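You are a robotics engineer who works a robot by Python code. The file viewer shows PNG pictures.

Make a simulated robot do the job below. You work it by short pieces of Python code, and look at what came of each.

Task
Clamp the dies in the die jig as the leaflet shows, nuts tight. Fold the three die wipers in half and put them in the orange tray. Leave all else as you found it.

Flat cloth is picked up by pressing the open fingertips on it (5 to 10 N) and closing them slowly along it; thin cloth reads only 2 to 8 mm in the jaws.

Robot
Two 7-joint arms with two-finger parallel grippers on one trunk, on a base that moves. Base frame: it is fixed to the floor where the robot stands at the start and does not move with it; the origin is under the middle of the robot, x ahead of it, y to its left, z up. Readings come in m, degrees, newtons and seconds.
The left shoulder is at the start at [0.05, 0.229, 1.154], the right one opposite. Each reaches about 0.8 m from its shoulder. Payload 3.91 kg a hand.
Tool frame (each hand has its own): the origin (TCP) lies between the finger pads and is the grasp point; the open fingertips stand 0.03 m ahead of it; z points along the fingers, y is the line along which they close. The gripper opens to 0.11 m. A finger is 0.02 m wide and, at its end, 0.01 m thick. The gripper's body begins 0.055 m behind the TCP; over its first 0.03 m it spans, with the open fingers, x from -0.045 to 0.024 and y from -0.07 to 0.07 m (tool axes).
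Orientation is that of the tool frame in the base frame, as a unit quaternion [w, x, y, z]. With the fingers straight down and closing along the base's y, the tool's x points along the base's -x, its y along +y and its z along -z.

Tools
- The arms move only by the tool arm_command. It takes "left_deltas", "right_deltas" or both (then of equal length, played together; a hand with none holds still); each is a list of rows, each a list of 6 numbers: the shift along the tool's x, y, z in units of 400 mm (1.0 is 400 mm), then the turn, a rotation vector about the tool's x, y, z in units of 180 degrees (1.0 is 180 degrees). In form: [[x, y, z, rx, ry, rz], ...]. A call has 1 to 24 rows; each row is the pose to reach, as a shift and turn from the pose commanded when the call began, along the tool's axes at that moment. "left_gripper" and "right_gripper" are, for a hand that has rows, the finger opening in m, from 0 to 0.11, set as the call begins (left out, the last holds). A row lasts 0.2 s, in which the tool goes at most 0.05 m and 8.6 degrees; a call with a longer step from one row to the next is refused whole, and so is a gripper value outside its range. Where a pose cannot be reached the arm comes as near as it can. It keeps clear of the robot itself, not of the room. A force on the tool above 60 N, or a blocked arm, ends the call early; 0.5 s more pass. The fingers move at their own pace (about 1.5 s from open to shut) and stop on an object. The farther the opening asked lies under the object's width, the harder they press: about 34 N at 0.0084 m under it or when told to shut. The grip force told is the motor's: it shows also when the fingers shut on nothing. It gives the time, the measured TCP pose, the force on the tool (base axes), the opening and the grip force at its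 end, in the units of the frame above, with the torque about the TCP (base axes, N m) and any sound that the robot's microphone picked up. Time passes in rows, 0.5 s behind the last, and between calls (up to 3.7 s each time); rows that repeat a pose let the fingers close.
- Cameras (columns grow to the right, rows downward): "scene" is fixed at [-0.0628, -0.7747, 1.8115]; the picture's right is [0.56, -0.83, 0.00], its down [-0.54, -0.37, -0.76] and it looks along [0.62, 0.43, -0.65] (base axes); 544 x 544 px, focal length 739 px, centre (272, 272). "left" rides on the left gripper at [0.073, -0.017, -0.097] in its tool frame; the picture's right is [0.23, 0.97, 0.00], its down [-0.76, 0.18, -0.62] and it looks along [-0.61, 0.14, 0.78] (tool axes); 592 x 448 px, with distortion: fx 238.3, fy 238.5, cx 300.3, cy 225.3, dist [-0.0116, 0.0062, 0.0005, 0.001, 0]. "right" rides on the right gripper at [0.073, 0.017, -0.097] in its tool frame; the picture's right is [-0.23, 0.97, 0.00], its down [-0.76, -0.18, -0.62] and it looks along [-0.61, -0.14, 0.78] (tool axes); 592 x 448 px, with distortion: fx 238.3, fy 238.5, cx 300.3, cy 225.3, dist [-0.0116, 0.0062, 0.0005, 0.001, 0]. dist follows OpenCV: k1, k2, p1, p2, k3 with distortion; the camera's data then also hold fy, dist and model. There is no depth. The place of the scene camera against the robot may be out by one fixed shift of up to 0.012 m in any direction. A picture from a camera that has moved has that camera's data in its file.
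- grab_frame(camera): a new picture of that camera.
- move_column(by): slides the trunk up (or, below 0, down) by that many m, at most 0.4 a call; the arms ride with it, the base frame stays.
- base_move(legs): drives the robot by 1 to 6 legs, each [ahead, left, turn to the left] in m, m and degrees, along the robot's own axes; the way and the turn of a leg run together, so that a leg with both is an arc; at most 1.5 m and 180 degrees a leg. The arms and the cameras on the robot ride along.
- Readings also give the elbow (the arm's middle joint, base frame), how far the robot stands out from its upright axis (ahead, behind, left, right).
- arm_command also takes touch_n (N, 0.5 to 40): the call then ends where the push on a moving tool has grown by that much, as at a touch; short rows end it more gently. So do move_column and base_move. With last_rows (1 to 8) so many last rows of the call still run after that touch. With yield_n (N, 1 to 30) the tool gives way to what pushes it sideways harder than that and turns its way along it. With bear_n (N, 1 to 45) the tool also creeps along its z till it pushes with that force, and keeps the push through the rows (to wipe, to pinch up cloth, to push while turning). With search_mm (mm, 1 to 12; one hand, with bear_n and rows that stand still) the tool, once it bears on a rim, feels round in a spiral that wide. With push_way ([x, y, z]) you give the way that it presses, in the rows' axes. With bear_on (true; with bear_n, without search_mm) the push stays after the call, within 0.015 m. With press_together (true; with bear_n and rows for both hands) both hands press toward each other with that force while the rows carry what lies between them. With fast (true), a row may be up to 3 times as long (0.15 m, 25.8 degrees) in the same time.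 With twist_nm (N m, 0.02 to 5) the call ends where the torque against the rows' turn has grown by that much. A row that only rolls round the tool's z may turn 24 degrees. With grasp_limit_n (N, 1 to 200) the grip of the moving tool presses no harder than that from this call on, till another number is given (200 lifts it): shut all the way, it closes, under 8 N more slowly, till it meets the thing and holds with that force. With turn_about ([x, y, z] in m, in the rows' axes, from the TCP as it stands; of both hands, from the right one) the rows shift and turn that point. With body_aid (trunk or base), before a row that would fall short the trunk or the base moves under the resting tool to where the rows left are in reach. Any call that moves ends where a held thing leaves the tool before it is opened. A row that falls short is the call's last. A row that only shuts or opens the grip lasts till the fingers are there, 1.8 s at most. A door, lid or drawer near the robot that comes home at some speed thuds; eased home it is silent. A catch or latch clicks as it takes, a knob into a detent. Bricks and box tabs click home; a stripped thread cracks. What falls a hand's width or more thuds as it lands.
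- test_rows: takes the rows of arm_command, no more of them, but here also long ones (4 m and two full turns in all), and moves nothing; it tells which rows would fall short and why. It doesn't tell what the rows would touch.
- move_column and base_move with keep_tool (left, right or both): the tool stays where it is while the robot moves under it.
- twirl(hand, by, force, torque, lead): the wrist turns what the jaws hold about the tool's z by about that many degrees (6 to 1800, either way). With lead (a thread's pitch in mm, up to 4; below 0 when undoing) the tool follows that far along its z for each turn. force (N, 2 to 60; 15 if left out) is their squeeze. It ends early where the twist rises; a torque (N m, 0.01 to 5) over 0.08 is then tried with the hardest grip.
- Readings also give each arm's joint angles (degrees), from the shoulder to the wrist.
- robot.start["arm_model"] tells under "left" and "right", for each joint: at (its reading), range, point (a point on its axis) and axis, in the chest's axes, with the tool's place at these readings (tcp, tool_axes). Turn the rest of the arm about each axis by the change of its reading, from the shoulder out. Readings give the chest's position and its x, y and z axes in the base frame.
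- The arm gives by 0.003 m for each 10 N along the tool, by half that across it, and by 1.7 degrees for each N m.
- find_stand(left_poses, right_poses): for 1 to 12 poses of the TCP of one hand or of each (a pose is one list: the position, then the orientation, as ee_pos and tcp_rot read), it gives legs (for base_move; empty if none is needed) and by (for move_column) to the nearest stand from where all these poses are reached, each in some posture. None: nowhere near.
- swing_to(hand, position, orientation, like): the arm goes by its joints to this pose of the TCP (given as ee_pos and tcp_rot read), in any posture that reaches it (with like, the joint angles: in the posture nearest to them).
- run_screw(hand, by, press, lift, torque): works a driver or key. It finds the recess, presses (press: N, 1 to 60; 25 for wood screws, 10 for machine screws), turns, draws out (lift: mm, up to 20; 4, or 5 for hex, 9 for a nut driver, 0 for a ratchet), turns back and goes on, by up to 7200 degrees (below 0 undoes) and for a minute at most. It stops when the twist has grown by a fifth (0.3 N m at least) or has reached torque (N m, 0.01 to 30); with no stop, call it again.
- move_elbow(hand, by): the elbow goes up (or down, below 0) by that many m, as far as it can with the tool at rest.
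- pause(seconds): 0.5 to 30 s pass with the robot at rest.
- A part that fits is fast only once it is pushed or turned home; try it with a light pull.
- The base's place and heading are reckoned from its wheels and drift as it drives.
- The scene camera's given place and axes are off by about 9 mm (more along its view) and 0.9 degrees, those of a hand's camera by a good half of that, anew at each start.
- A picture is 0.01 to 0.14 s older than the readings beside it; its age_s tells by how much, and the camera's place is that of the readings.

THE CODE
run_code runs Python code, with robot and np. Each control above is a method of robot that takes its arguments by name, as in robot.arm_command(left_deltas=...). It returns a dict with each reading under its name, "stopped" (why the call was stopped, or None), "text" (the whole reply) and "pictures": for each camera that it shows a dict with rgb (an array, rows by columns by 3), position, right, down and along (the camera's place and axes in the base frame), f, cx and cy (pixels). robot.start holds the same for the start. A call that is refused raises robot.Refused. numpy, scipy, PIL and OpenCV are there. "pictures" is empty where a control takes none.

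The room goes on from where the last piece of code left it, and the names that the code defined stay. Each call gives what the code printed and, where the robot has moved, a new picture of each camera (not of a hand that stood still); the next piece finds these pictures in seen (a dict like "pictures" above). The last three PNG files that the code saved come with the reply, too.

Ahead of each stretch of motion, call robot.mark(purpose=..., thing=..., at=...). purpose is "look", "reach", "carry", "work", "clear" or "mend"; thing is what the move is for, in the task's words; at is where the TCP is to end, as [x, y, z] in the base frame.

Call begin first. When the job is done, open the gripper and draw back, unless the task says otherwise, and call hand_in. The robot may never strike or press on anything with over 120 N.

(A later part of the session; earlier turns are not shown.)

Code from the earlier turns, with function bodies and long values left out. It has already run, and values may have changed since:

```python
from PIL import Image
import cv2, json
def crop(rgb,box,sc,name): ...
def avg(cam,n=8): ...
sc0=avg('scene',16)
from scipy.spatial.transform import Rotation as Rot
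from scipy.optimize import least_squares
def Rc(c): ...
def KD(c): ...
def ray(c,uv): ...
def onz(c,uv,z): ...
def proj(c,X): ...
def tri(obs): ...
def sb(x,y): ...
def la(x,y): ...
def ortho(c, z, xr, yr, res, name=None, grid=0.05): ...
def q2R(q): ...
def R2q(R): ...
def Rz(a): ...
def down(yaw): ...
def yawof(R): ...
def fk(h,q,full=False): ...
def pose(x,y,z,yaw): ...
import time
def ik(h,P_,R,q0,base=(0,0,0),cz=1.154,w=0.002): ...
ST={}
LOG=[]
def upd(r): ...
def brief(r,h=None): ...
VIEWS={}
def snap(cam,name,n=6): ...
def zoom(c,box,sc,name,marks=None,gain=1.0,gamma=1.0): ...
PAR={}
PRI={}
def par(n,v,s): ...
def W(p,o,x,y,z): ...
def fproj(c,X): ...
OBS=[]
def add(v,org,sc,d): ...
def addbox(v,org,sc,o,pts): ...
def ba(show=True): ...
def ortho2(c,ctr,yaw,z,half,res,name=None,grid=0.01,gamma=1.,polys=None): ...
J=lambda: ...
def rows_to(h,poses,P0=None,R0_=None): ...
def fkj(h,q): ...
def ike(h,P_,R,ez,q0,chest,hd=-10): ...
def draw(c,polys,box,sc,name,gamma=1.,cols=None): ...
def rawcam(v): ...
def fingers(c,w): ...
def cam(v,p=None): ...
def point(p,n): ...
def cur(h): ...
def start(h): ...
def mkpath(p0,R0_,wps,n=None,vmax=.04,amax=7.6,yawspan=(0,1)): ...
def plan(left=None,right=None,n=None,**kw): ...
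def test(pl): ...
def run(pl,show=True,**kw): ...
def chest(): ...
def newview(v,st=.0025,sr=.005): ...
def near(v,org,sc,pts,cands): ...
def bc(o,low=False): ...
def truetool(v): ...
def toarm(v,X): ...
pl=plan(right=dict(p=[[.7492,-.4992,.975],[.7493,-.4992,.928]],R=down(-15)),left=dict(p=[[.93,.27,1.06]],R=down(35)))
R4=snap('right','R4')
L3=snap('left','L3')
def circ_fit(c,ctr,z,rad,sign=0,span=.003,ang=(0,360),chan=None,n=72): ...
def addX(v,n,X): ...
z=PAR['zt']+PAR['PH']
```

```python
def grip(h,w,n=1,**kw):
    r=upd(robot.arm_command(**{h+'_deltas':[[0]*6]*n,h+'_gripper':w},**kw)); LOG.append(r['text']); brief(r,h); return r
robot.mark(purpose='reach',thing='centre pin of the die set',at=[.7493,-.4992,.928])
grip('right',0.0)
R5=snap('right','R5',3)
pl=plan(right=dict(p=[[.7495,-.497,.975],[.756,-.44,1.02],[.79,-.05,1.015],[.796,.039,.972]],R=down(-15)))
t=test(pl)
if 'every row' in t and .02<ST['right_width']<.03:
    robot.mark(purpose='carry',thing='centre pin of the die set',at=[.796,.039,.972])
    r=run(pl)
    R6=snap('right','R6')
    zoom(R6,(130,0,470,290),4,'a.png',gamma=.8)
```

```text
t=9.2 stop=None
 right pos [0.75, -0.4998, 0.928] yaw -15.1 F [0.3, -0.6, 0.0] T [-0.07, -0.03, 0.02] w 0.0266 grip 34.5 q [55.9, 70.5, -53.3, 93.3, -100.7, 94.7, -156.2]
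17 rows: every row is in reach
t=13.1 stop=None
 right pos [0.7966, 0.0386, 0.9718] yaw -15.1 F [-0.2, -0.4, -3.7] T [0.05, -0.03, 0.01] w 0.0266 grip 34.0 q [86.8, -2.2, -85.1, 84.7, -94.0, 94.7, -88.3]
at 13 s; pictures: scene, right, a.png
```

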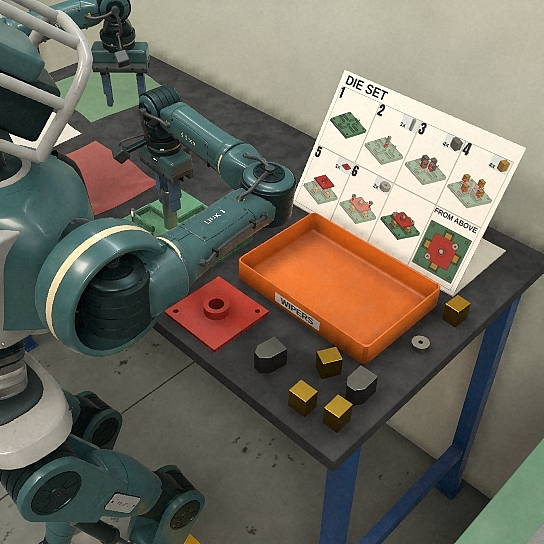

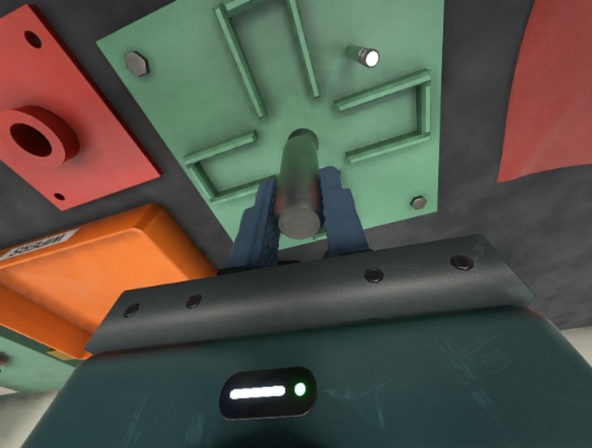

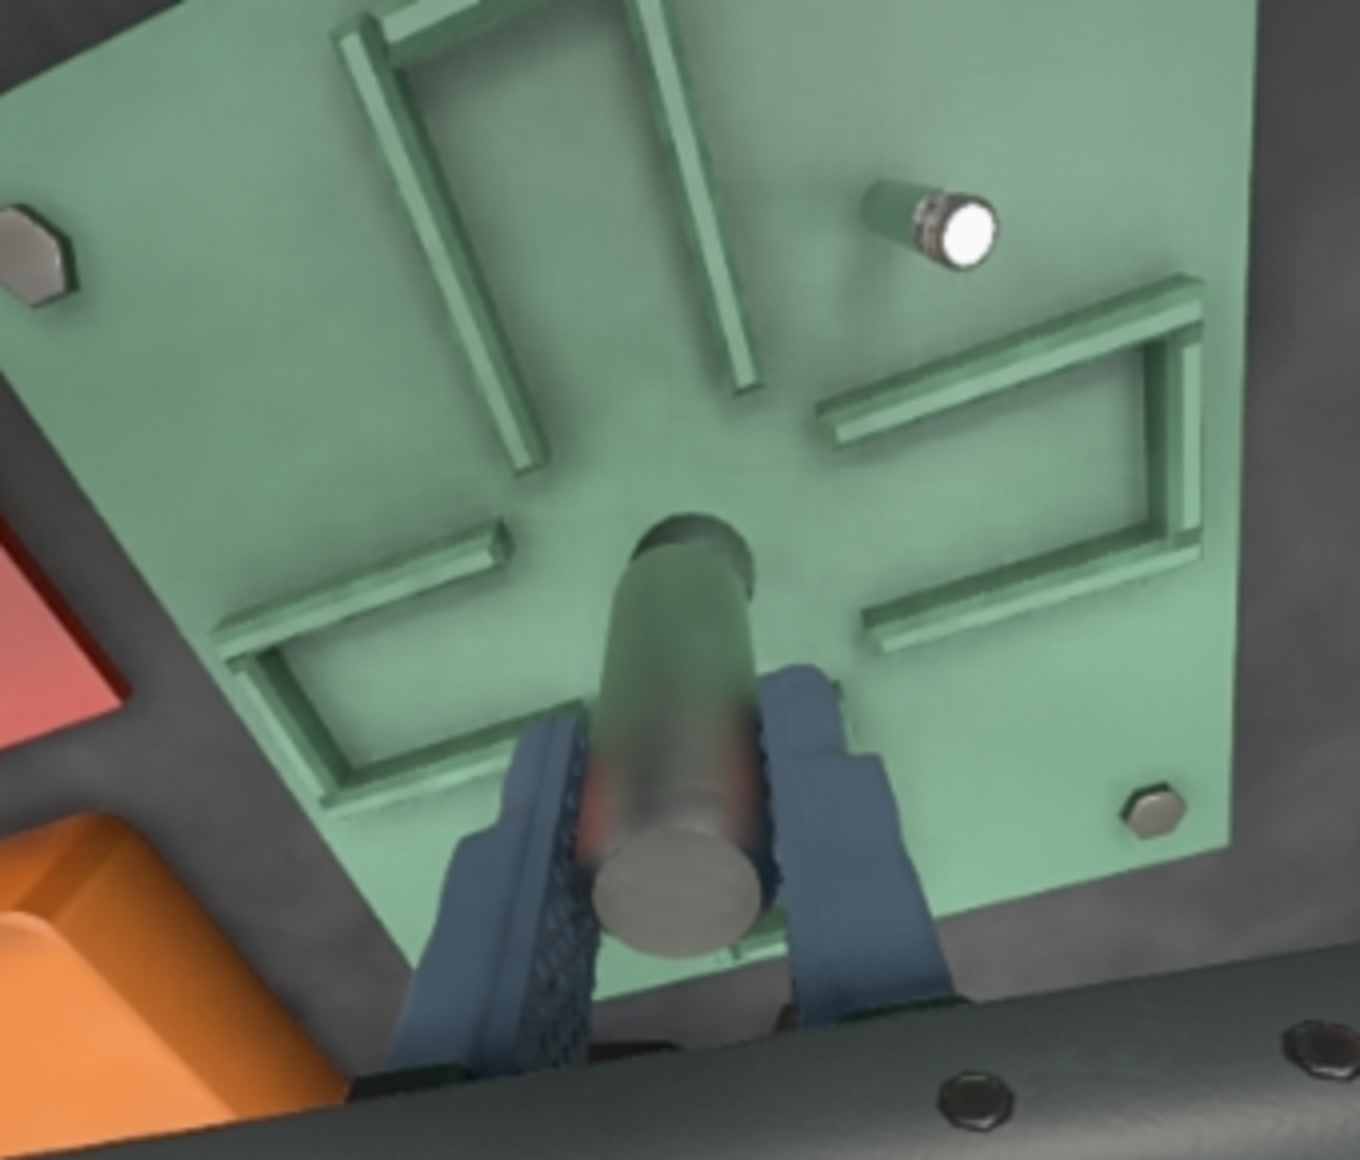

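```python
par('RC',.022,.002);par('RH',.012,.003);par('RE',.099,.002);par('HR',.014,.002)
EOBS=[]
class Lin:
    """samples whose local coords are linear in the parameters"""
    def __init__(s,o,terms,tan,kind): s.o=o;s.t={k:np.array(v,float) for k,v in terms.items()};s.tan=np.array(tan,float);s.kind=kind
    def X(s,p):
        L=sum(v*(1. if k=='1' else p[k]) for k,v in s.t.items())
        return L@Rz(np.degrees(p[s.o+'_a'])).T+[p[s.o+'_x'],p[s.o+'_y'],0]
    def T(s,p): return s.tan@Rz(np.degrees(p[s.o+'_a'])).T
    def sub(s,m): return Lin(s.o,{k:v[m] for k,v in s.t.items()},s.tan[m],s.kind)
def seg(o,A,Bq,n,kind,lo=.08,hi=.92):
    t=np.linspace(lo,hi,n)[:,None]; terms={}
    for k in set(A)|set(Bq): terms[k]=np.array(A.get(k,[0,0,0]))*(1-t)+np.array(Bq.get(k,[0,0,0]))*t
    ev=lambda D:sum(np.array(v,float)*(1. if k=='1' else PAR[k]) for k,v in D.items())
    d=ev(Bq)-ev(A); return Lin(o,terms,np.tile(d/np.linalg.norm(d),(n,1)),kind)
EZ=np.array([0,0,1.])
def jig_edges():
    out=[]
    for k in range(4):
        R=Rz(90*k);ex,ey=R[:,0],R[:,1]
        out.append(seg('jig',{'JH':ex-ey,'zj':EZ},{'JH':ex+ey,'zj':EZ},40,'plate',.03,.97))   # ccw: inside is to the left
        for s in(1,-1): out.append(seg('jig',{'1':ex*.036,'RC':s*ey,'zj':EZ,'RH':EZ},{'1':ex*.095,'RC':s*ey,'zj':EZ,'RH':EZ},12,'ridge'))
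        out.append(seg('jig',{'RE':ex,'1':-ey*.016,'zj':EZ,'RH':EZ},{'RE':ex,'1':ey*.016,'zj':EZ,'RH':EZ},7,'ridge'))
    return out
BODY={'right':np.array([[0,448],[83,352],[122,283],[480,228],[540,290],[592,340],[592,448]]),'left':np.array([[0,448],[70,335],[128,246],[505,304],[560,380],[592,400],[592,448]])}
def green(c): return (c[...,1]>c[...,0]*1.17)&(c[...,1]>c[...,2]*1.06)&(c[...,1]>60)
def measure(c,L,rng=2.5,p=None):
    p=PAR if p is None else p
    X=L.X(p);T=L.T(p); uv=fproj(c,X); t=fproj(c,X+T*1e-4)-uv; t/=np.linalg.norm(t,axis=1)[:,None]
    Nw=np.cross(EZ,T); vert=np.abs(T[:,2])>.9
    n=np.stack([-t[:,1],t[:,0]],1); 
    if not vert.any():
        dn=((fproj(c,X+Nw*1e-4)-uv)*n).sum(1); n*=np.sign(dn)[:,None]; pxmm=np.abs(dn)*10
    ext=rng+3.5; s=np.arange(-ext,ext+.01,.125); g=c['rgb'].astype(np.float32)
    pr=0
    for a in(-1,0,1):
        Q=(uv[:,None]+n[:,None]*s[None,:,None]+a*t[:,None]*.8-.5).astype(np.float32); pr=pr+cv2.remap(g,Q[...,0].copy(),Q[...,1].copy(),cv2.INTER_CUBIC)/3
    H,Wd=g.shape[:2]
    ok=(uv[:,0]>5)&(uv[:,0]<Wd-5)&(uv[:,1]>5)&(uv[:,1]<H-5)&((X-c['position'])@c['along']>.03)
    if c['cam'] in BODY: ok&=np.array([cv2.pointPolygonTest(BODY[c['cam']].astype(np.float32),(float(a),float(b)),True)<-3 for a,b in uv])
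    from scipy.ndimage import gaussian_filter1d as gf
    win=np.abs(s)<=rng; idx=np.arange(len(X))
    if L.kind=='ridge':
        sc=np.array([-gf(pr[i].mean(1),8*max(.8,1.0*pxmm[i]),order=2)*(8*max(.8,pxmm[i]))**2 for i in idx])
        k=np.where(win,sc,-1e9).argmax(1); ok&=sc[idx,k]>4
        ok&=np.array([green(pr[i,max(0,k[i]-20):k[i]+21]).all() for i in idx])
    else:
        d=gf(pr,4,axis=1,order=1)*8
        sc={'plate':d[...,1],'bright':d.mean(2),'dark':-d.mean(2),'red':d[...,0]}.get(L.kind); sc=np.linalg.norm(d,axis=2)/1.7 if sc is None else sc
        k=np.where(win,sc,-1e9).argmax(1); ok&=sc[idx,k]>6
        if L.kind=='plate':
            ok&=green(pr[idx,np.minimum(k+16,len(s)-1)])
    ok&=np.abs(s[k])<rng-.2
    return L.sub(ok),(uv+n*s[k][:,None])[ok],n[ok]
def fitview(v,edges,free=(),rngs=(7,3,2),store=True,verbose=True):
    if v+'_vt0' not in PAR: newview(v)
    names=[f'{v}_v{a}{i}' for a in'tr' for i in range(3)]+list(free)
    m=np.array([PRI[n][0] for n in names]); s=np.array([PRI[n][1] for n in names])
    for rng in rngs:
        c=cam(v); M=[measure(c,L,rng) for L in edges]; M=[a for a in M if len(a[1])]
        def res(x):
            p=dict(PAR);p.update(zip(names,x));c=cam(v,p)
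            e=[((fproj(c,L.X(p))-uv)*n).sum(1)/.5 for L,uv,n in M]
            e+=[((fproj(c,point(p,o[1]))[0]-o[2])/.4) for o in OBS if o[0]==v]
            return np.r_[np.concatenate(e),(x-m)/s]
        r=least_squares(res,[PAR[n] for n in names],x_scale=s,loss='cauchy',f_scale=max(1,rng/2.5)); PAR.update(zip(names,map(float,r.x)))
    if store: EOBS[:]=[e for e in EOBS if e[0]!=v]+[(v,)+a for a in M]
    if verbose:
        p,R=truetool(v) if VIEWS[v]['cam']!='scene' else (0,np.eye(3))
        print(v,'n',sum(len(a[1]) for a in M),'med px',round(np.median(np.abs(r.fun))*.5,2),'offset',p-VIEWS[v].get('tp',0),'rot deg',np.degrees(Rot.from_matrix(R@VIEWS[v].get('tR',np.eye(3)).T).as_rotvec()))
    return M
def showM(v,M,box,sc,name,polys=(),gamma=.85):
    im=draw(cam(v) if isinstance(v,str) else v,list(polys),np.array(box),sc,None,gamma); c=cam(v) if isinstance(v,str) else v
    for L,uv,n in M:
        for a in (fproj(c,L.X(PAR))-box[:2])*sc: cv2.circle(im,(int(a[0]),int(a[1])),2,(255,255,0),-1)
        for a in (uv-box[:2])*sc: cv2.circle(im,(int(a[0]),int(a[1])),1,(255,0,0),-1)
    Image.fromarray(im).save(name)
def ba2(fix=(),show=None):
    names=[n for n in PAR if n not in fix]; x0=np.array([PAR[n] for n in names]); m=np.array([PRI[n][0] for n in names]); s=np.array([PRI[n][1] for n in names])
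    vs=sorted({o[0] for o in OBS}|{e[0] for e in EOBS}); ns=sorted({o[1] for o in OBS})
    def res(x):
        p=dict(PAR);p.update(zip(names,x)); C={v:cam(v,p) for v in vs}; X={n:point(p,n) for n in ns}; out=[]
        for v in vs:
            ob=[o for o in OBS if o[0]==v]
            if ob: out.append(((fproj(C[v],np.array([X[o[1]] for o in ob]))-np.array([o[2] for o in ob]))/(.4 if v[0]!='T' else .8)).ravel())
        for v,L,uv,n in EOBS: out.append(((fproj(C[v],L.X(p))-uv)*n).sum(1)/.5)
        return np.r_[np.concatenate(out),(x-m)/s]
    r=least_squares(res,x0,x_scale=s,loss='soft_l1',f_scale=1.5,max_nfev=12); PAR.update(zip(names,map(float,r.x)))
    print('ba2 med',np.median(np.abs(r.fun)))
    if show: print({k:round(PAR[k],4) for k in PAR if k.startswith(show)})
t0=time.time()
add('R6',(130,0),4,{'jig.tNL':(967,234),'jig.bFL':(1155,811),'jig.bNR':(20,256),'jig.cFL':(1229,845)})
M=fitview('R6',jig_edges())
for v in('L1','L2','R1','R2'):
    for i in range(3): par(f'{v}_vt{i}',0,.0003); par(f'{v}_vr{i}',0,.0005)
    fitview(v,jig_edges(),rngs=(2,2))
ba2(show=('JH','RC','RH','RE','zj','zt','ss','sh','jig','right_t','right_r'))
M=fitview('R6',jig_edges(),rngs=(2,2))
showM('R6',M,(80,0,460,260),3.5,'a.png'); print(time.time()-t0)
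```

```text
R6 n 186 med px 0.23 offset [-0.0016  0.0021  0.0017] rot deg [ 0.0675  0.0472 -0.0653]
L1 n 271 med px 0.22 offset [-0.0032 -0.0038 -0.0015] rot deg [ 0.6423 -0.4769 -0.0955]
L2 n 185 med px 0.22 offset [-0.0015 -0.0029  0.0004] rot deg [ 0.3131  0.0273 -0.0943]
R1 n 79 med px 0.22 offset [ 0.0011  0.0037 -0.0007] rot deg [ 0.0778 -0.0959  0.2043]
R2 n 59 med px 0.25 offset [ 0.0011  0.0036 -0.0003] rot deg [-0.0146 -0.0901 -0.0119]
ba2 med 0.18922829642924782
{'right_t0': -0.0013, 'right_r0': -0.0043, 'right_t1': -0.0005, 'right_r1': 0.0002, 'right_t2': -0.003, 'right_r2': 0.0013, 'zt': 0.8463, 'zj': 0.865, 'JH': 0.1151, 'ss': 0.0531, 'sh': 0.0635, 'jig_x': 0.8002, 'jig_y': 0.0426, 'jig_a': -0.1748, 'RC': 0.0222, 'RH': 0.0144, 'RE': 0.0995}
R6 n 186 med px 0.01 offset [0.0001 0.0026 0.0019] rot deg [ 0.1656  0.239  -0.2016]
7.988876104354858
at 13 s; pictures: a.png
```

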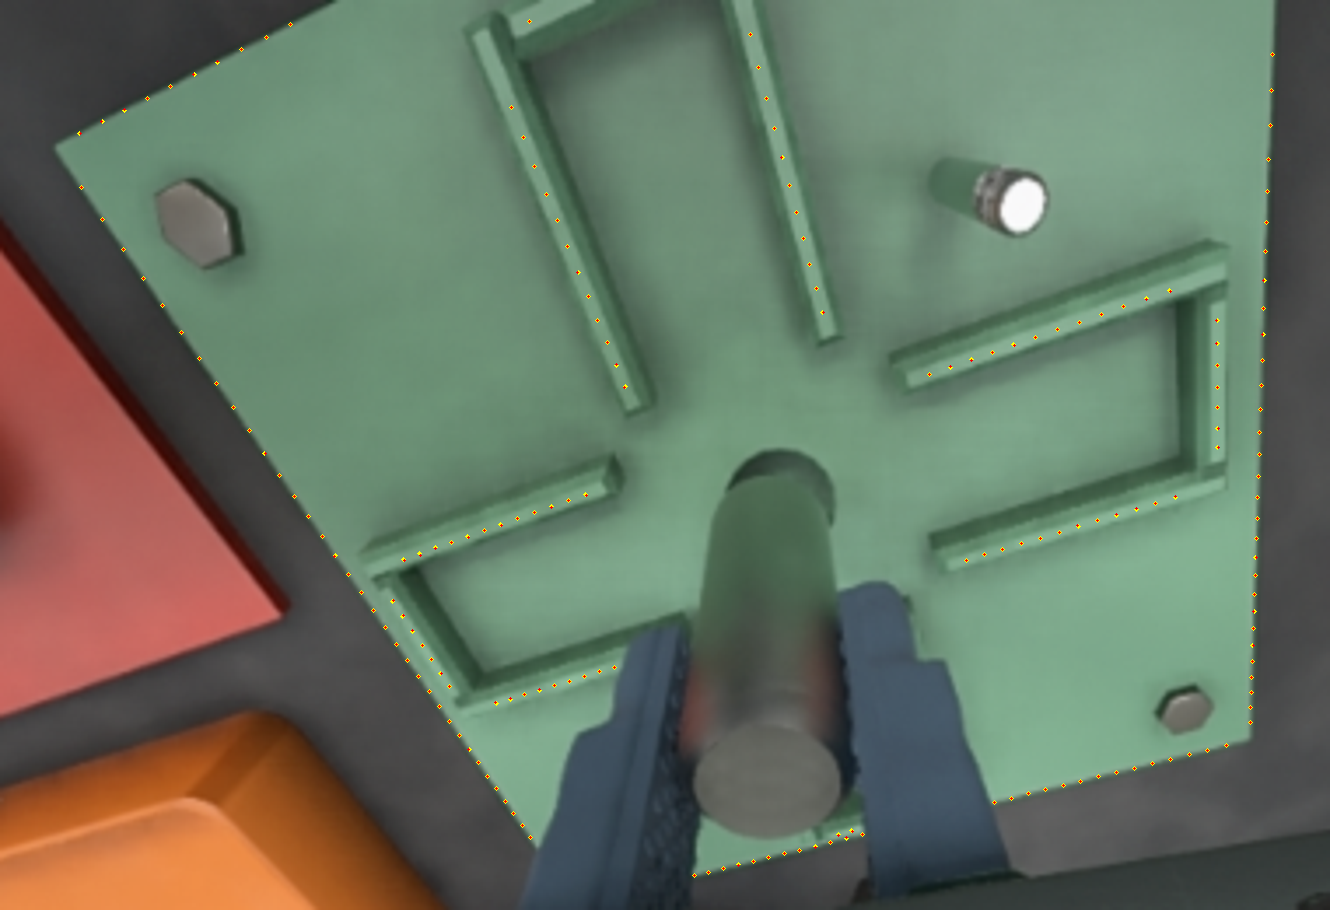

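```python
def circle(ctr,r,R=np.eye(3),n=48):
    a=np.linspace(0,2*np.pi,n); return np.stack([r*np.cos(a),r*np.sin(a),0*a],1)@R.T+ctr
p4,R4_=truetool('R4'); p6,R6_=truetool('R6')
T=lambda X:p6+R6_@R4_.T@(np.array(X)-p4)
top=T(point(PAR,'pin.t')); bot=T(point(PAR,'pin.t')-[0,0,PAR['PH']]); hole=point(PAR,'jig.hole')
X,rad,e=circ_fit(cam('R6'),top,top[2],.0104,span=.0015); print('top',top,X,rad)
print('bot',bot,'hole',hole,'delta',hole-bot)
Xh,rad,e=circ_fit(cam('R6'),hole,hole[2],.014,span=.002,ang=(80,230)); print('hole seen',Xh,rad)
draw(cam('R6'),[circle(top,.0104),circle(top-[0,0,.005],.013),circle(bot,.0104),circle(bot+[0,0,.005],.013),circle(hole,.014)],np.array((255,115,345,250)),8,'a.png',cols=[(255,0,255)]*2+[(255,255,0),(255,0,255),(0,255,255)])
```

```text
top [0.7972 0.0408 0.9801] [0.7972 0.0406 0.9801] 0.010567018003397013
bot [0.797  0.041  0.8912] hole [0.8002 0.0426 0.865 ] delta [ 0.0032  0.0016 -0.0261]
hole seen [0.8006 0.0425 0.865 ] 0.014482878783313419
at 13 s; pictures: a.png
```

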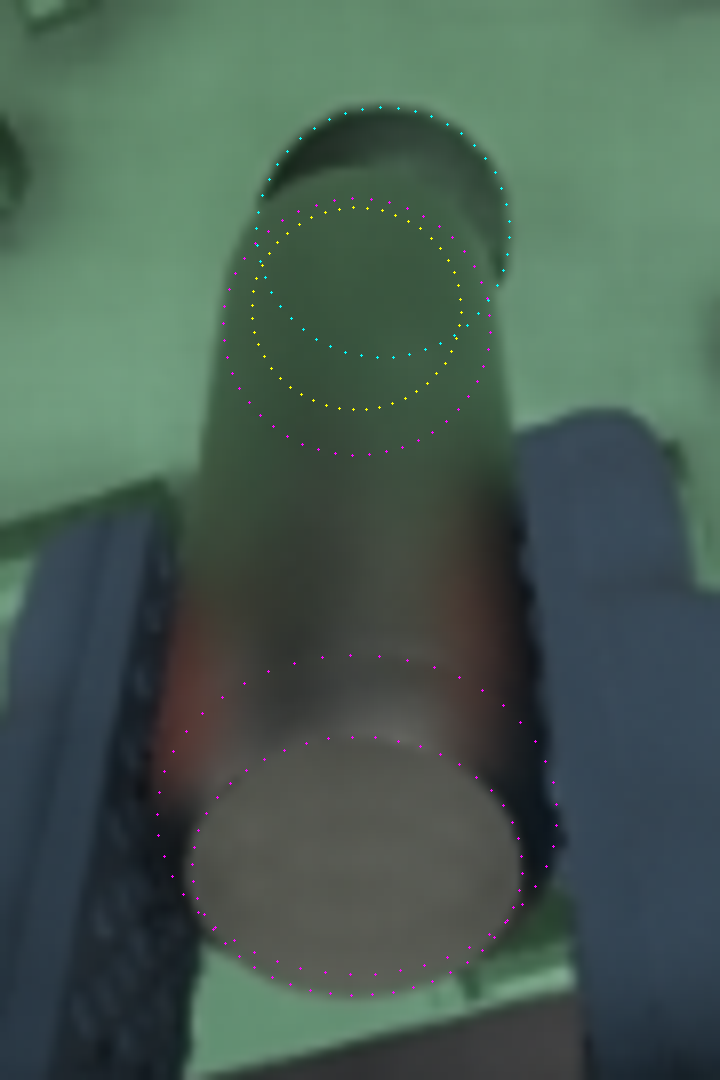

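```python
t4=point(PAR,'pin.t')
ims=[ortho2(cam('R3'),t4,0,t4[2],.02,.0001,grid=.005,gamma=.7),ortho2(cam('R4'),t4,0,t4[2],.02,.0001,grid=.005,gamma=.7),ortho2(cam('R6'),top,0,top[2],.02,.0001,grid=.005,gamma=.7)]
im2=[ortho2(cam('R3'),t4,0,PAR['zt'],.02,.0001,grid=.005,gamma=.6),ortho2(cam('R4'),t4,0,PAR['zt'],.02,.0001,grid=.005,gamma=.6),ortho2(cam('R6'),bot,0,bot[2],.02,.0001,grid=.005,gamma=.7)]
Image.fromarray(np.vstack([np.hstack(ims),np.hstack(im2)])).save('a.png')
print(PAR['PH'])
```

```text
0.0889484873346892
at 13 s; pictures: a.png
```

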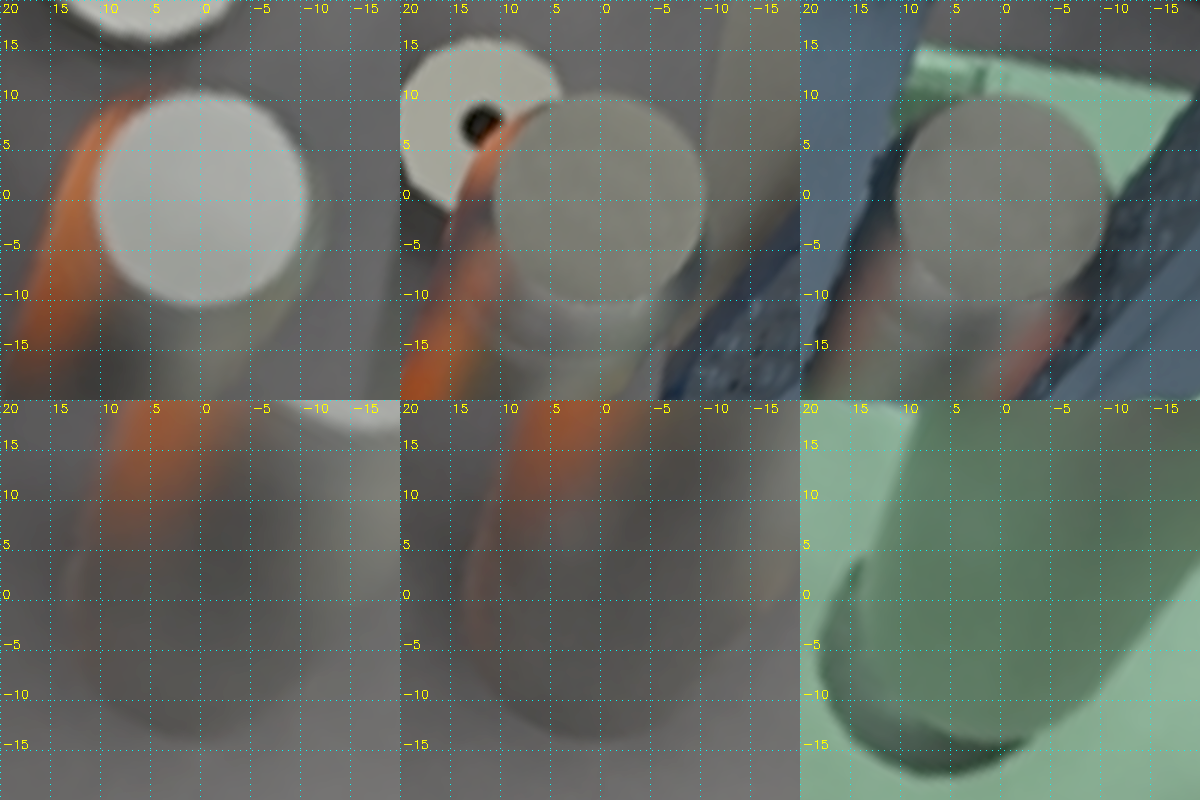

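```python
def rel(h,d,yaw=0,via=None,n=None,**kw):
    p,R=start(h); pts=([p+np.array(v) for v in via] if via else [])+[p+np.array(d)]
    return plan(**{h:dict(p=pts,R=Rz(yaw)@R)},n=n,**kw)
robot.mark(purpose='carry',thing='centre pin of the die set',at=[.7996,.040,.936])
r=run(rel('right',[.0035,.0013,-.023],n=3))
R7=snap('right','R7'); M=fitview('R7',jig_edges())
p7,R7_=truetool('R7'); T=lambda X:p7+R7_@R4_.T@(np.array(X)-p4)
bot=T(point(PAR,'pin.t')-[0,0,PAR['PH']]); print(bot,hole-bot)
ortho2(cam('R7'),hole,0,bot[2],.022,.00005,'a.png',grid=.005,gamma=.7)
```

```text
t=14.1 stop=None
 right pos [0.8001, 0.0402, 0.9491] yaw -15.1 F [0.0, 0.0, -4.2] T [0.0, 0.0, 0.01] w 0.0266 grip 33.4 q [84.8, -2.5, -87.1, 83.5, -95.8, 92.6, -89.2]
R7 n 173 med px 0.12 offset [0.0003 0.0026 0.0018] rot deg [ 0.1372  0.1339 -0.1171]
[0.8007 0.0426 0.8683] [-0.0004  0.     -0.0033]
at 14 s; pictures: scene, right, a.png
```

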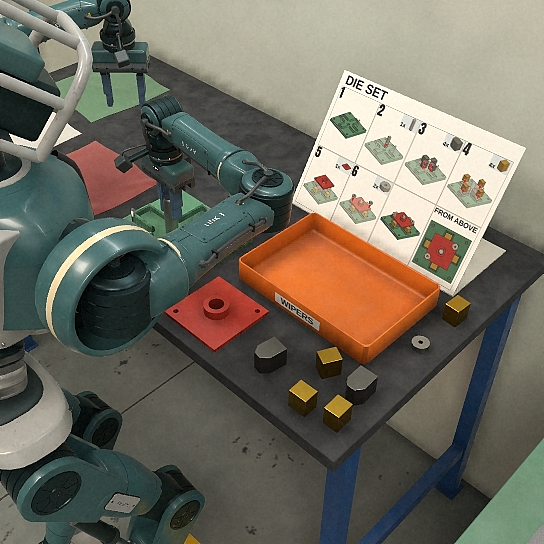

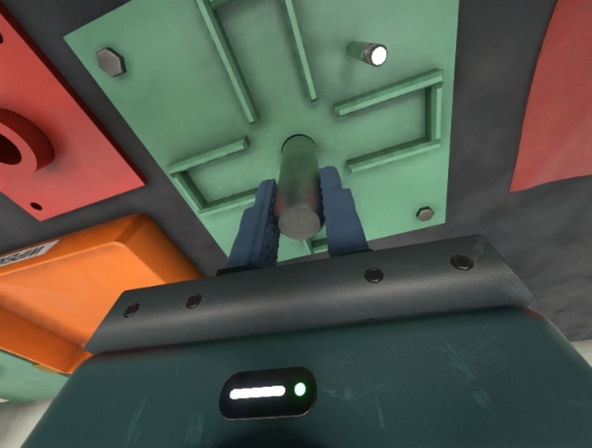

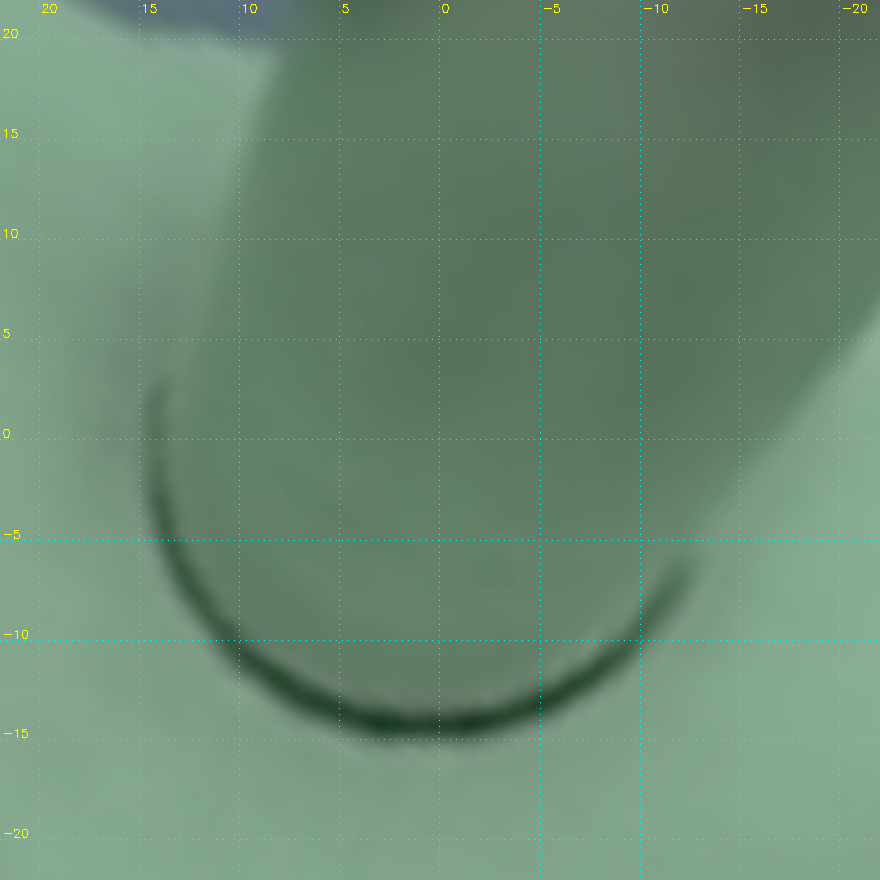

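```python
def lin(h,d,n):
    p,R=start(h); return {h:[(p+np.array(d)*(i+1)/n,R) for i in range(n)]}
r=run(lin('right',[0,0,-.022],7),touch_n=6)
print(r['text'])
```

```text
right off by [ 0.0008 -0.0003  0.0096]
t=15.9 stop=stopped in row 7 (right hand): the force on the tool changed by as much as was asked; the commanded pose now lies on the row's line, as far along as the tool got
 right pos [0.8003, 0.04, 0.9366] yaw -14.9 F [0.1, 0.2, -2.1] T [-0.09, 0.05, 0.0] w 0.0266 grip 33.6 q [83.6, -2.5, -88.0, 83.1, -96.5, 91.4, -89.5]
time: 15.9
left_ee_pos: [0.9296, 0.2701, 1.0599]
left_tcp_rot: [0.001, -0.302, 0.953, 0.003]
left_wrist_force: [0.2, -0.3, -0.3]
left_ft_torque: [0.05, 0.03, 0.0]
left_width: 0.0565
left_finger_force: 0.1
left_joint angles: [98.7, 58.4, -84.9, 88.6, -85.9, 102.7, -104.2]
left_elbow: [0.6951, 0.445, 1.184]
right_ee_pos: [0.8003, 0.04, 0.9366]
right_tcp_rot: [-0.001, 0.13, 0.991, 0.001]
right_wrist_force: [0.1, 0.2, -2.1]
right_ft_torque: [-0.09, 0.05, 0.0]
right_width: 0.0266
right_finger_force: 33.6
right_joint angles: [83.6, -2.5, -88.0, 83.1, -96.5, 91.4, -89.5]
right_elbow: [0.7059, -0.246, 1.1209]
right joints allow a turn about the tool's z of: [270.0, -80.0]
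trunk travel left (down, up): [-0.375, 0.128]
robot x, y, heading: [0.3861, 0.0083, -10.1]
stands out: [0.54, 0.3, 0.54, 0.3]
chest position: [0.388, 0.0091, 1.1548]
chest axes: [[0.9849, -0.1729, -0.0001], [0.1729, 0.9849, 0.0], [0.0001, 0.0, 1.0]]
stopped in row 7 (right hand): the force on the tool changed by as much as was asked; the commanded pose now lies on the row's line, as far along as the tool got
at 16 s; pictures: scene, right
```

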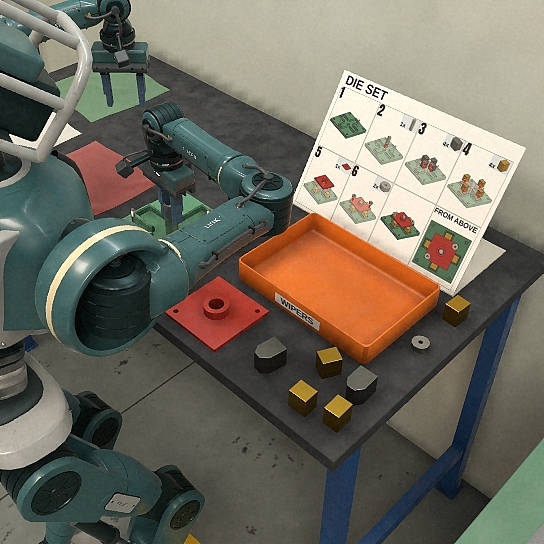

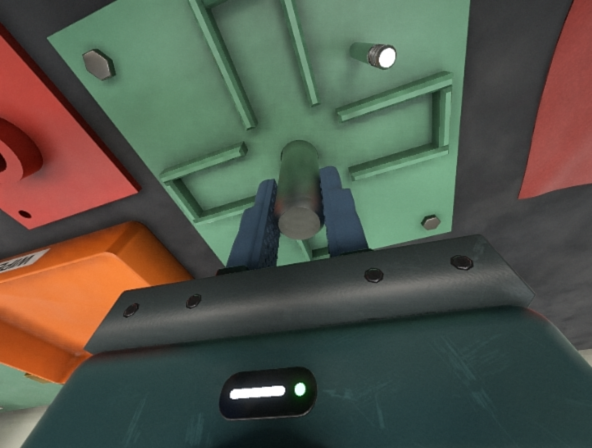

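```python
robot.mark(purpose='clear',thing='centre pin of the die set',at=[.80,.04,1.0])
grip('right',.054)
def gpose(o,back=.018):
    if o[0]=='D': return W(PAR,o,back,0,PAR['zt']+.047),np.degrees(PAR[o+'_a'])
    return W(PAR,o,0,0,PAR['zt']+.047),np.degrees(PAR[o+'_a'])
g1,a1=gpose('D1'); g4,a4=gpose('D4'); print(g1,a1,g4,a4)
offR=np.array([.003,.003,.002]); offL=np.array([-.0015,-.003,0])
p,R=start('right')
pl=plan(right=dict(p=[p+[0,0,.05],[.775,-.03,1.015],g1-offR+[.01,.03,.095],g1-offR+[0,0,.045]],R=down(a1),dy=a1-360-yawof(R),span=(.1,.95)),
        left=dict(p=[[.955,.15,1.05],g4-offL+[.003,.02,.10],g4-offL+[0,0,.045]],R=down(a4)))
test(pl)
```

```text
t=16.6 stop=None
 right pos [0.8004, 0.0401, 0.9367] yaw -14.9 F [0.4, 0.2, 0.0] T [-0.03, 0.05, 0.0] w 0.0536 grip 0.1 q [83.6, -2.5, -88.0, 83.1, -96.5, 91.4, -89.6]
[ 0.6452 -0.308   0.8933] 161.1832443054422 [ 0.9544 -0.0675  0.8933] 62.621583472160836
28 rows: right hand would fall short: row 22, 23, 24 (row 22: joint 7 at its end (1 is at the shoulder); short by 0.015 m and 113.0 degrees; another posture of the arm reaches the last pose; with body_aid the robot looks for a place from which the rows are in reach)
at 17 s; pictures: scene, right
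```

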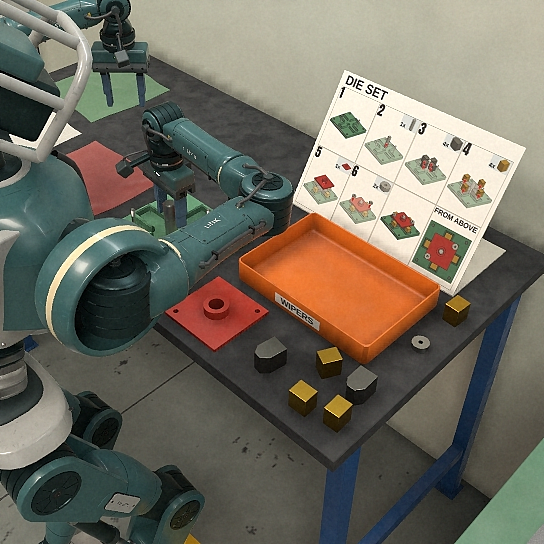

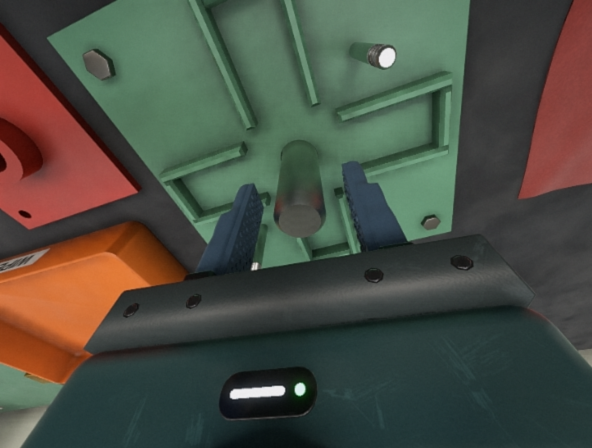

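```python
def rows_to(h,poses,P0=None,R0_=None):
    P0=np.array(ST[h+'_ee_pos']) if P0 is None else P0; R0_=q2R(ST[h+'_tcp_rot']) if R0_ is None else R0_
    out=[];last=np.zeros(3)
    for p,R in poses:
        v=Rot.from_matrix(R0_.T@R).as_rotvec(); a=np.linalg.norm(v)
        if a>1e-6:
            alt=v*(a-2*np.pi)/a
            if np.linalg.norm(alt-last)<np.linalg.norm(v-last): v=alt
        last=v; out.append(list(map(float,np.r_[R0_.T@(np.array(p)-P0)/.4,v/np.pi])))
    return out
mkpath.__defaults__=(None,.044,8.2,(0,1))
pl=plan(right=dict(p=[p+[0,0,.05],[.775,-.03,1.015],g1-offR+[.01,.03,.095],g1-offR+[0,0,.045]],R=down(a1),dy=a1-360-yawof(R),span=(.1,.95)),
        left=dict(p=[[.955,.15,1.05],g4-offL+[.003,.02,.10],g4-offL+[0,0,.045]],R=down(a4)))
t=test(pl)
for i in range(0,len(pl['left']),2):
    (a,Ra),(b,Rb)=pl['right'][i],pl['left'][i]
    print(i,a,round(yawof(Ra)),b,round(yawof(Rb)),'cams',round(np.linalg.norm(a+Ra@[.085,.02,-.1]-b-Rb@[.085,-.02,-.1]),3))
```

```text
26 rows: every row is in reach
0 [0.8004 0.0401 0.9583] -15 [0.9323 0.2624 1.0599] 35 cams 0.216
2 [0.791  0.013  1.0068] -26 [0.941  0.232  1.0586] 37 cams 0.195
4 [ 0.7773 -0.0242  1.0148] -42 [0.9483 0.2013 1.0559] 39 cams 0.192
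6 [ 0.764  -0.0554  1.0146] -58 [0.9534 0.1703 1.0525] 41 cams 0.185
8 [ 0.7508 -0.0832  1.0136] -74 [0.9554 0.1389 1.0486] 44 cams 0.175
10 [ 0.7378 -0.1093  1.0121] -91 [0.9564 0.1077 1.0438] 46 cams 0.167
12 [ 0.7249 -0.1346  1.0103] -107 [0.9571 0.0765 1.0381] 49 cams 0.162
14 [ 0.7119 -0.1597  1.0081] -123 [0.9578 0.0456 1.0312] 52 cams 0.162
16 [ 0.6985 -0.1855  1.0054] -139 [0.9583 0.0151 1.0229] 55 cams 0.17
18 [ 0.6845 -0.2126  1.0019] -155 [ 0.9587 -0.0147  1.0122] 57 cams 0.187
20 [ 0.6695 -0.2425  0.9969] -171 [ 0.9589 -0.0418  0.9961] 59 cams 0.215
22 [ 0.6533 -0.2781  0.9875] 173 [ 0.9579 -0.0578  0.9691] 61 cams 0.26
24 [ 0.6432 -0.3068  0.9485] 161 [ 0.9562 -0.0641  0.943 ] 62 cams 0.298
at 17 s; pictures: scene
```

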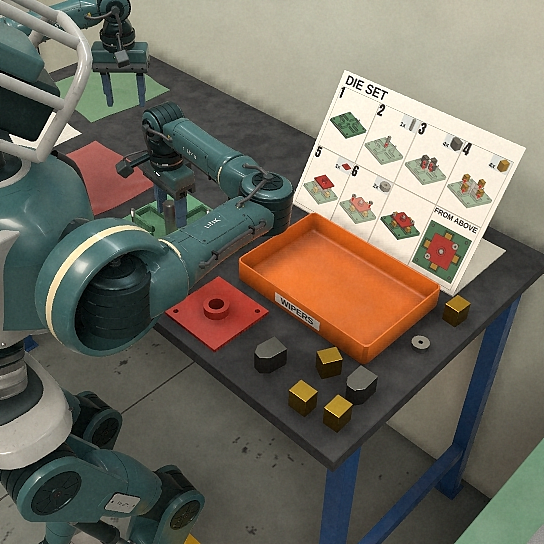

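```python
pl=plan(right=dict(p=[p+[0,0,.05],[.775,-.03,1.015],g1-offR+[.01,.03,.095],g1-offR+[0,0,.045]],R=down(a1),dy=a1-360-yawof(R),span=(.0,1),ein=False),
        left=dict(p=[[.955,.15,1.05],g4-offL+[.003,.02,.10],g4-offL+[0,0,.045]],R=down(a4)),amax=8.4)
print(len(pl['right']),[ (np.round(a,3).tolist(),round(yawof(b))) for a,b in pl['right'][:4]+pl['right'][-3:]])
assert len(pl['right'])<=24
robot.mark(purpose='reach',thing='dies',at=[float(a) for a in g1-offR])
r=run(pl)
R8=snap('right','R8'); L4=snap('left','L4')
def die_edges(o,kind='any',low=False):
    c=lambda x,y:dict(list(x.items())+list(y.items())+[('zt',EZ),('DH',EZ)])
    ex,ey=np.eye(3)[0],np.eye(3)[1]
    V=[c({},{'DW':-ey/2}),c({'DL':ex,'DC':-ex},{'DW':-ey/2}),c({'DL':ex},{'DN':-ey/2}),c({'DL':ex},{'DN':ey/2}),c({'DL':ex,'DC':-ex},{'DW':ey/2}),c({},{'DW':ey/2})]
    return [seg(o,V[i],V[(i+1)%6],n,kind,.12,.88) for i,n in enumerate((10,5,5,5,10,10))]
def box_edges(o,kind='any'):
    ex,ey=np.eye(3)[0],np.eye(3)[1]
    V=[{'BL':sx*ex/2,'BW':sy*ey/2,'zt':EZ,'BH':EZ} for sx,sy in((-1,-1),(1,-1),(1,1),(-1,1))]
    return [seg(o,V[i],V[(i+1)%4],10,kind,.12,.88) for i in range(4)]
def cov_edges():
    ex,ey=np.eye(3)[0],np.eye(3)[1]
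    V=[{'CH':sx*ex+sy*ey,'zt':EZ,'CT':EZ} for sx,sy in((-1,-1),(1,-1),(1,1),(-1,1))]
    return [seg('cov',V[i],V[(i+1)%4],25,'red',.04,.96) for i in range(4)]
M=fitview('R8',die_edges('D1','bright'),rngs=(12,6,3,2)); showM('R8',M,(180,40,440,280),4,'a.png')
M=fitview('L4',die_edges('D4','bright')+jig_edges(),rngs=(9,5,3,2)); showM('L4',M,(180,40,440,280),4,'b.png')
```

```text
23 [([0.8, 0.04, 0.972], -23), ([0.798, 0.033, 0.997], -32), ([0.791, 0.012, 1.007], -40), ([0.784, -0.008, 1.012], -48), ([0.646, -0.297, 0.969], 170), ([0.643, -0.307, 0.948], 164), ([0.642, -0.311, 0.936], 161)]
  right off by [-0.0021  0.0003 -0.0003]
t=21.7 stop=None
 left pos [0.9557, -0.0633, 0.937] yaw 62.7 F [0.2, -0.1, -0.2] T [0.02, 0.03, 0.0] w 0.0565 grip 0.2 q [86.8, 5.3, -89.7, 54.2, -92.8, 88.6, -58.5]
t=21.7 stop=None
 right pos [0.6401, -0.3107, 0.936] yaw 161.2 F [0.0, 0.3, 0.4] T [-0.04, 0.01, 0.01] w 0.0536 grip 0.0 q [75.2, 76.0, -81.0, 137.5, -96.5, 88.8, 70.1]
R8 n 45 med px 0.13 offset [0.0058 0.0032 0.0004] rot deg [-0.0749 -0.0993  0.1738]
L4 n 115 med px 0.14 offset [ 0.0015 -0.0066  0.0028] rot deg [-0.3475 -0.1606  0.0218]
at 22 s; pictures: scene, right, left, a.png, b.png
```

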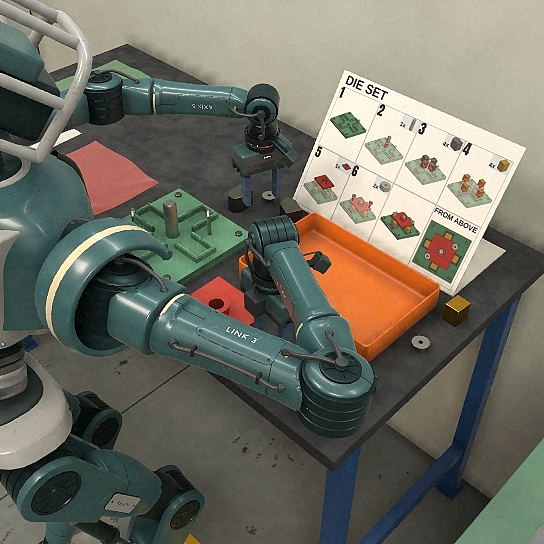

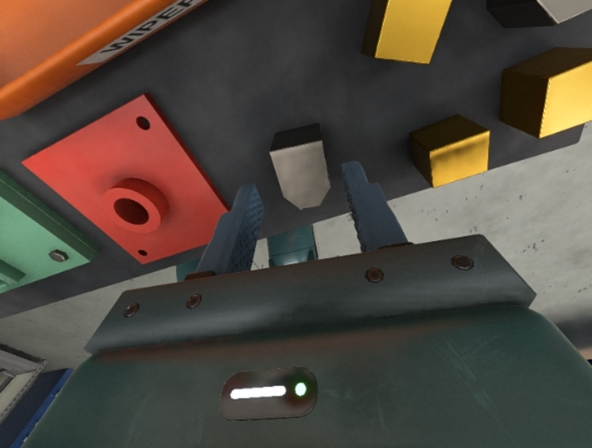

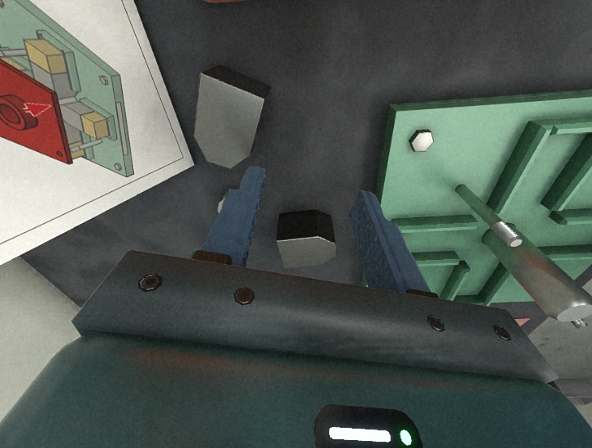

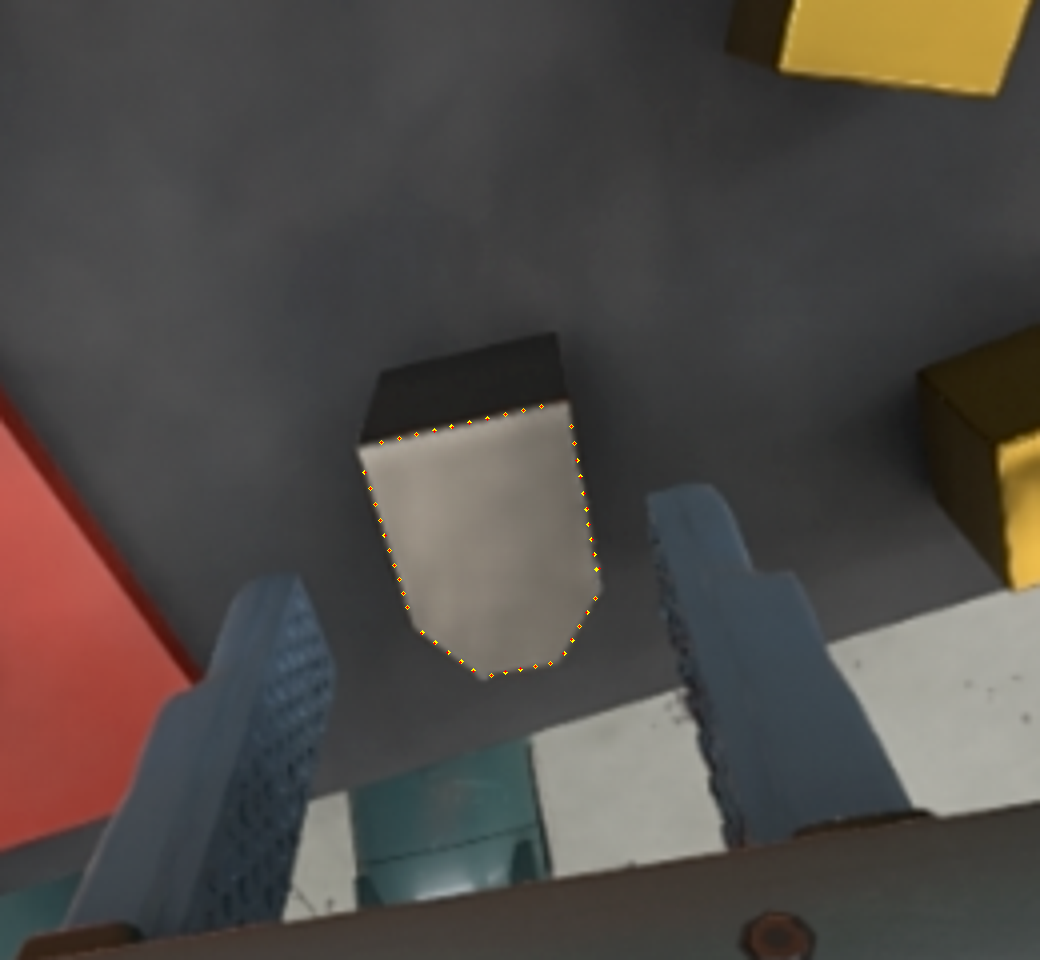

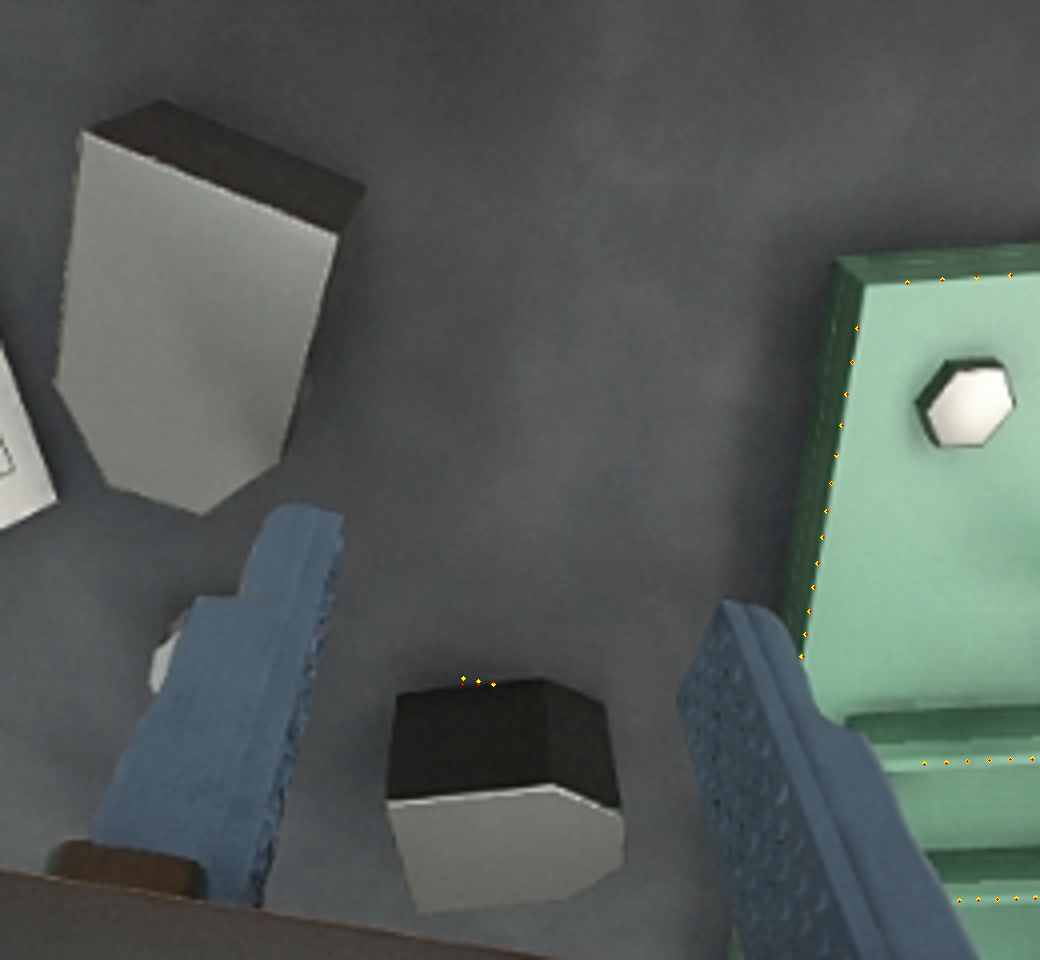

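```python
print(LOG[-1][-400:])
sc3=snap('scene','sc3')
Image.fromarray(np.hstack([np.array(Image.fromarray(s['rgb']).crop((215,150,335,250)).resize((720,600),Image.BICUBIC)) for s in (sc0,sc3)])).save('b.png')
fitview('L4',jig_edges()+die_edges('D3','bright'),rngs=(3,2))
c=cam('L4'); z=PAR['zt']+PAR['DH']
f=lambda x,y:onz(c,(180+x/4,40+y/4),z)
a,b,n1_,n2_=f(83,131),f(337,237),f(108,487),f(203,515); print(a,b,n1_,n2_,np.linalg.norm(a-b))
bk=(a+b)/2; d=(n1_+n2_)/2-bk
for k,v in zip('xya',(bk[0],bk[1],np.arctan2(d[1],d[0]))): par('D5_'+k,v,.01 if k!='a' else .1)
M=fitview('L4',jig_edges()+die_edges('D3','bright')+die_edges('D5','bright'),free=('D5_x','D5_y','D5_a'),rngs=(3,2))
print(PAR['D5_x'],PAR['D5_y'],np.degrees(PAR['D5_a']),'was',PAR['D4_x'],PAR['D4_y'])
print('leaflet corner',onz(c,(180+57/4,40+499/4),PAR['zt']),'nut',point(PAR,'n2.t'),fproj(c,point(PAR,'n2.t')))
ortho2(c,(.99,-.07),0,PAR['zt'],.13,.00025,'a.png',grid=.02)
```

```text
, -0.533, 1.1341]
left joints allow a turn about the tool's z of: [110.0, -230.0]
right joints allow a turn about the tool's z of: [100.0, -240.0]
trunk travel left (down, up): [-0.375, 0.128]
robot x, y, heading: [0.3861, 0.0083, -10.1]
stands out: [0.63, 0.3, 0.3, 0.59]
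chest position: [0.3879, 0.0092, 1.1549]
chest axes: [[0.9849, -0.1729, 0.0], [0.1729, 0.9849, -0.0001], [0.0001, 0.0001, 1.0]]
L4 n 154 med px 0.24 offset [ 0.0018 -0.0068  0.0025] rot deg [-0.4329  0.0381 -0.0741]
[ 1.0012 -0.142   0.8833] [ 0.9723 -0.1215  0.8833] [ 1.022  -0.0951  0.8833] [ 1.0087 -0.0865  0.8833] 0.035449078340689916
L4 n 200 med px 0.23 offset [ 0.0019 -0.0066  0.0021] rot deg [-0.4222  0.1636  0.0059]
0.9866343251241252 -0.1315077552262356 54.95624959432688 was 0.9461166702480505 -0.0834465092938438
leaflet corner [ 1.0525 -0.0832  0.8463] nut [ 1.0304 -0.0382  0.8606] [[236.5523 211.8052]]
at 22 s; pictures: b.png, a.png
```

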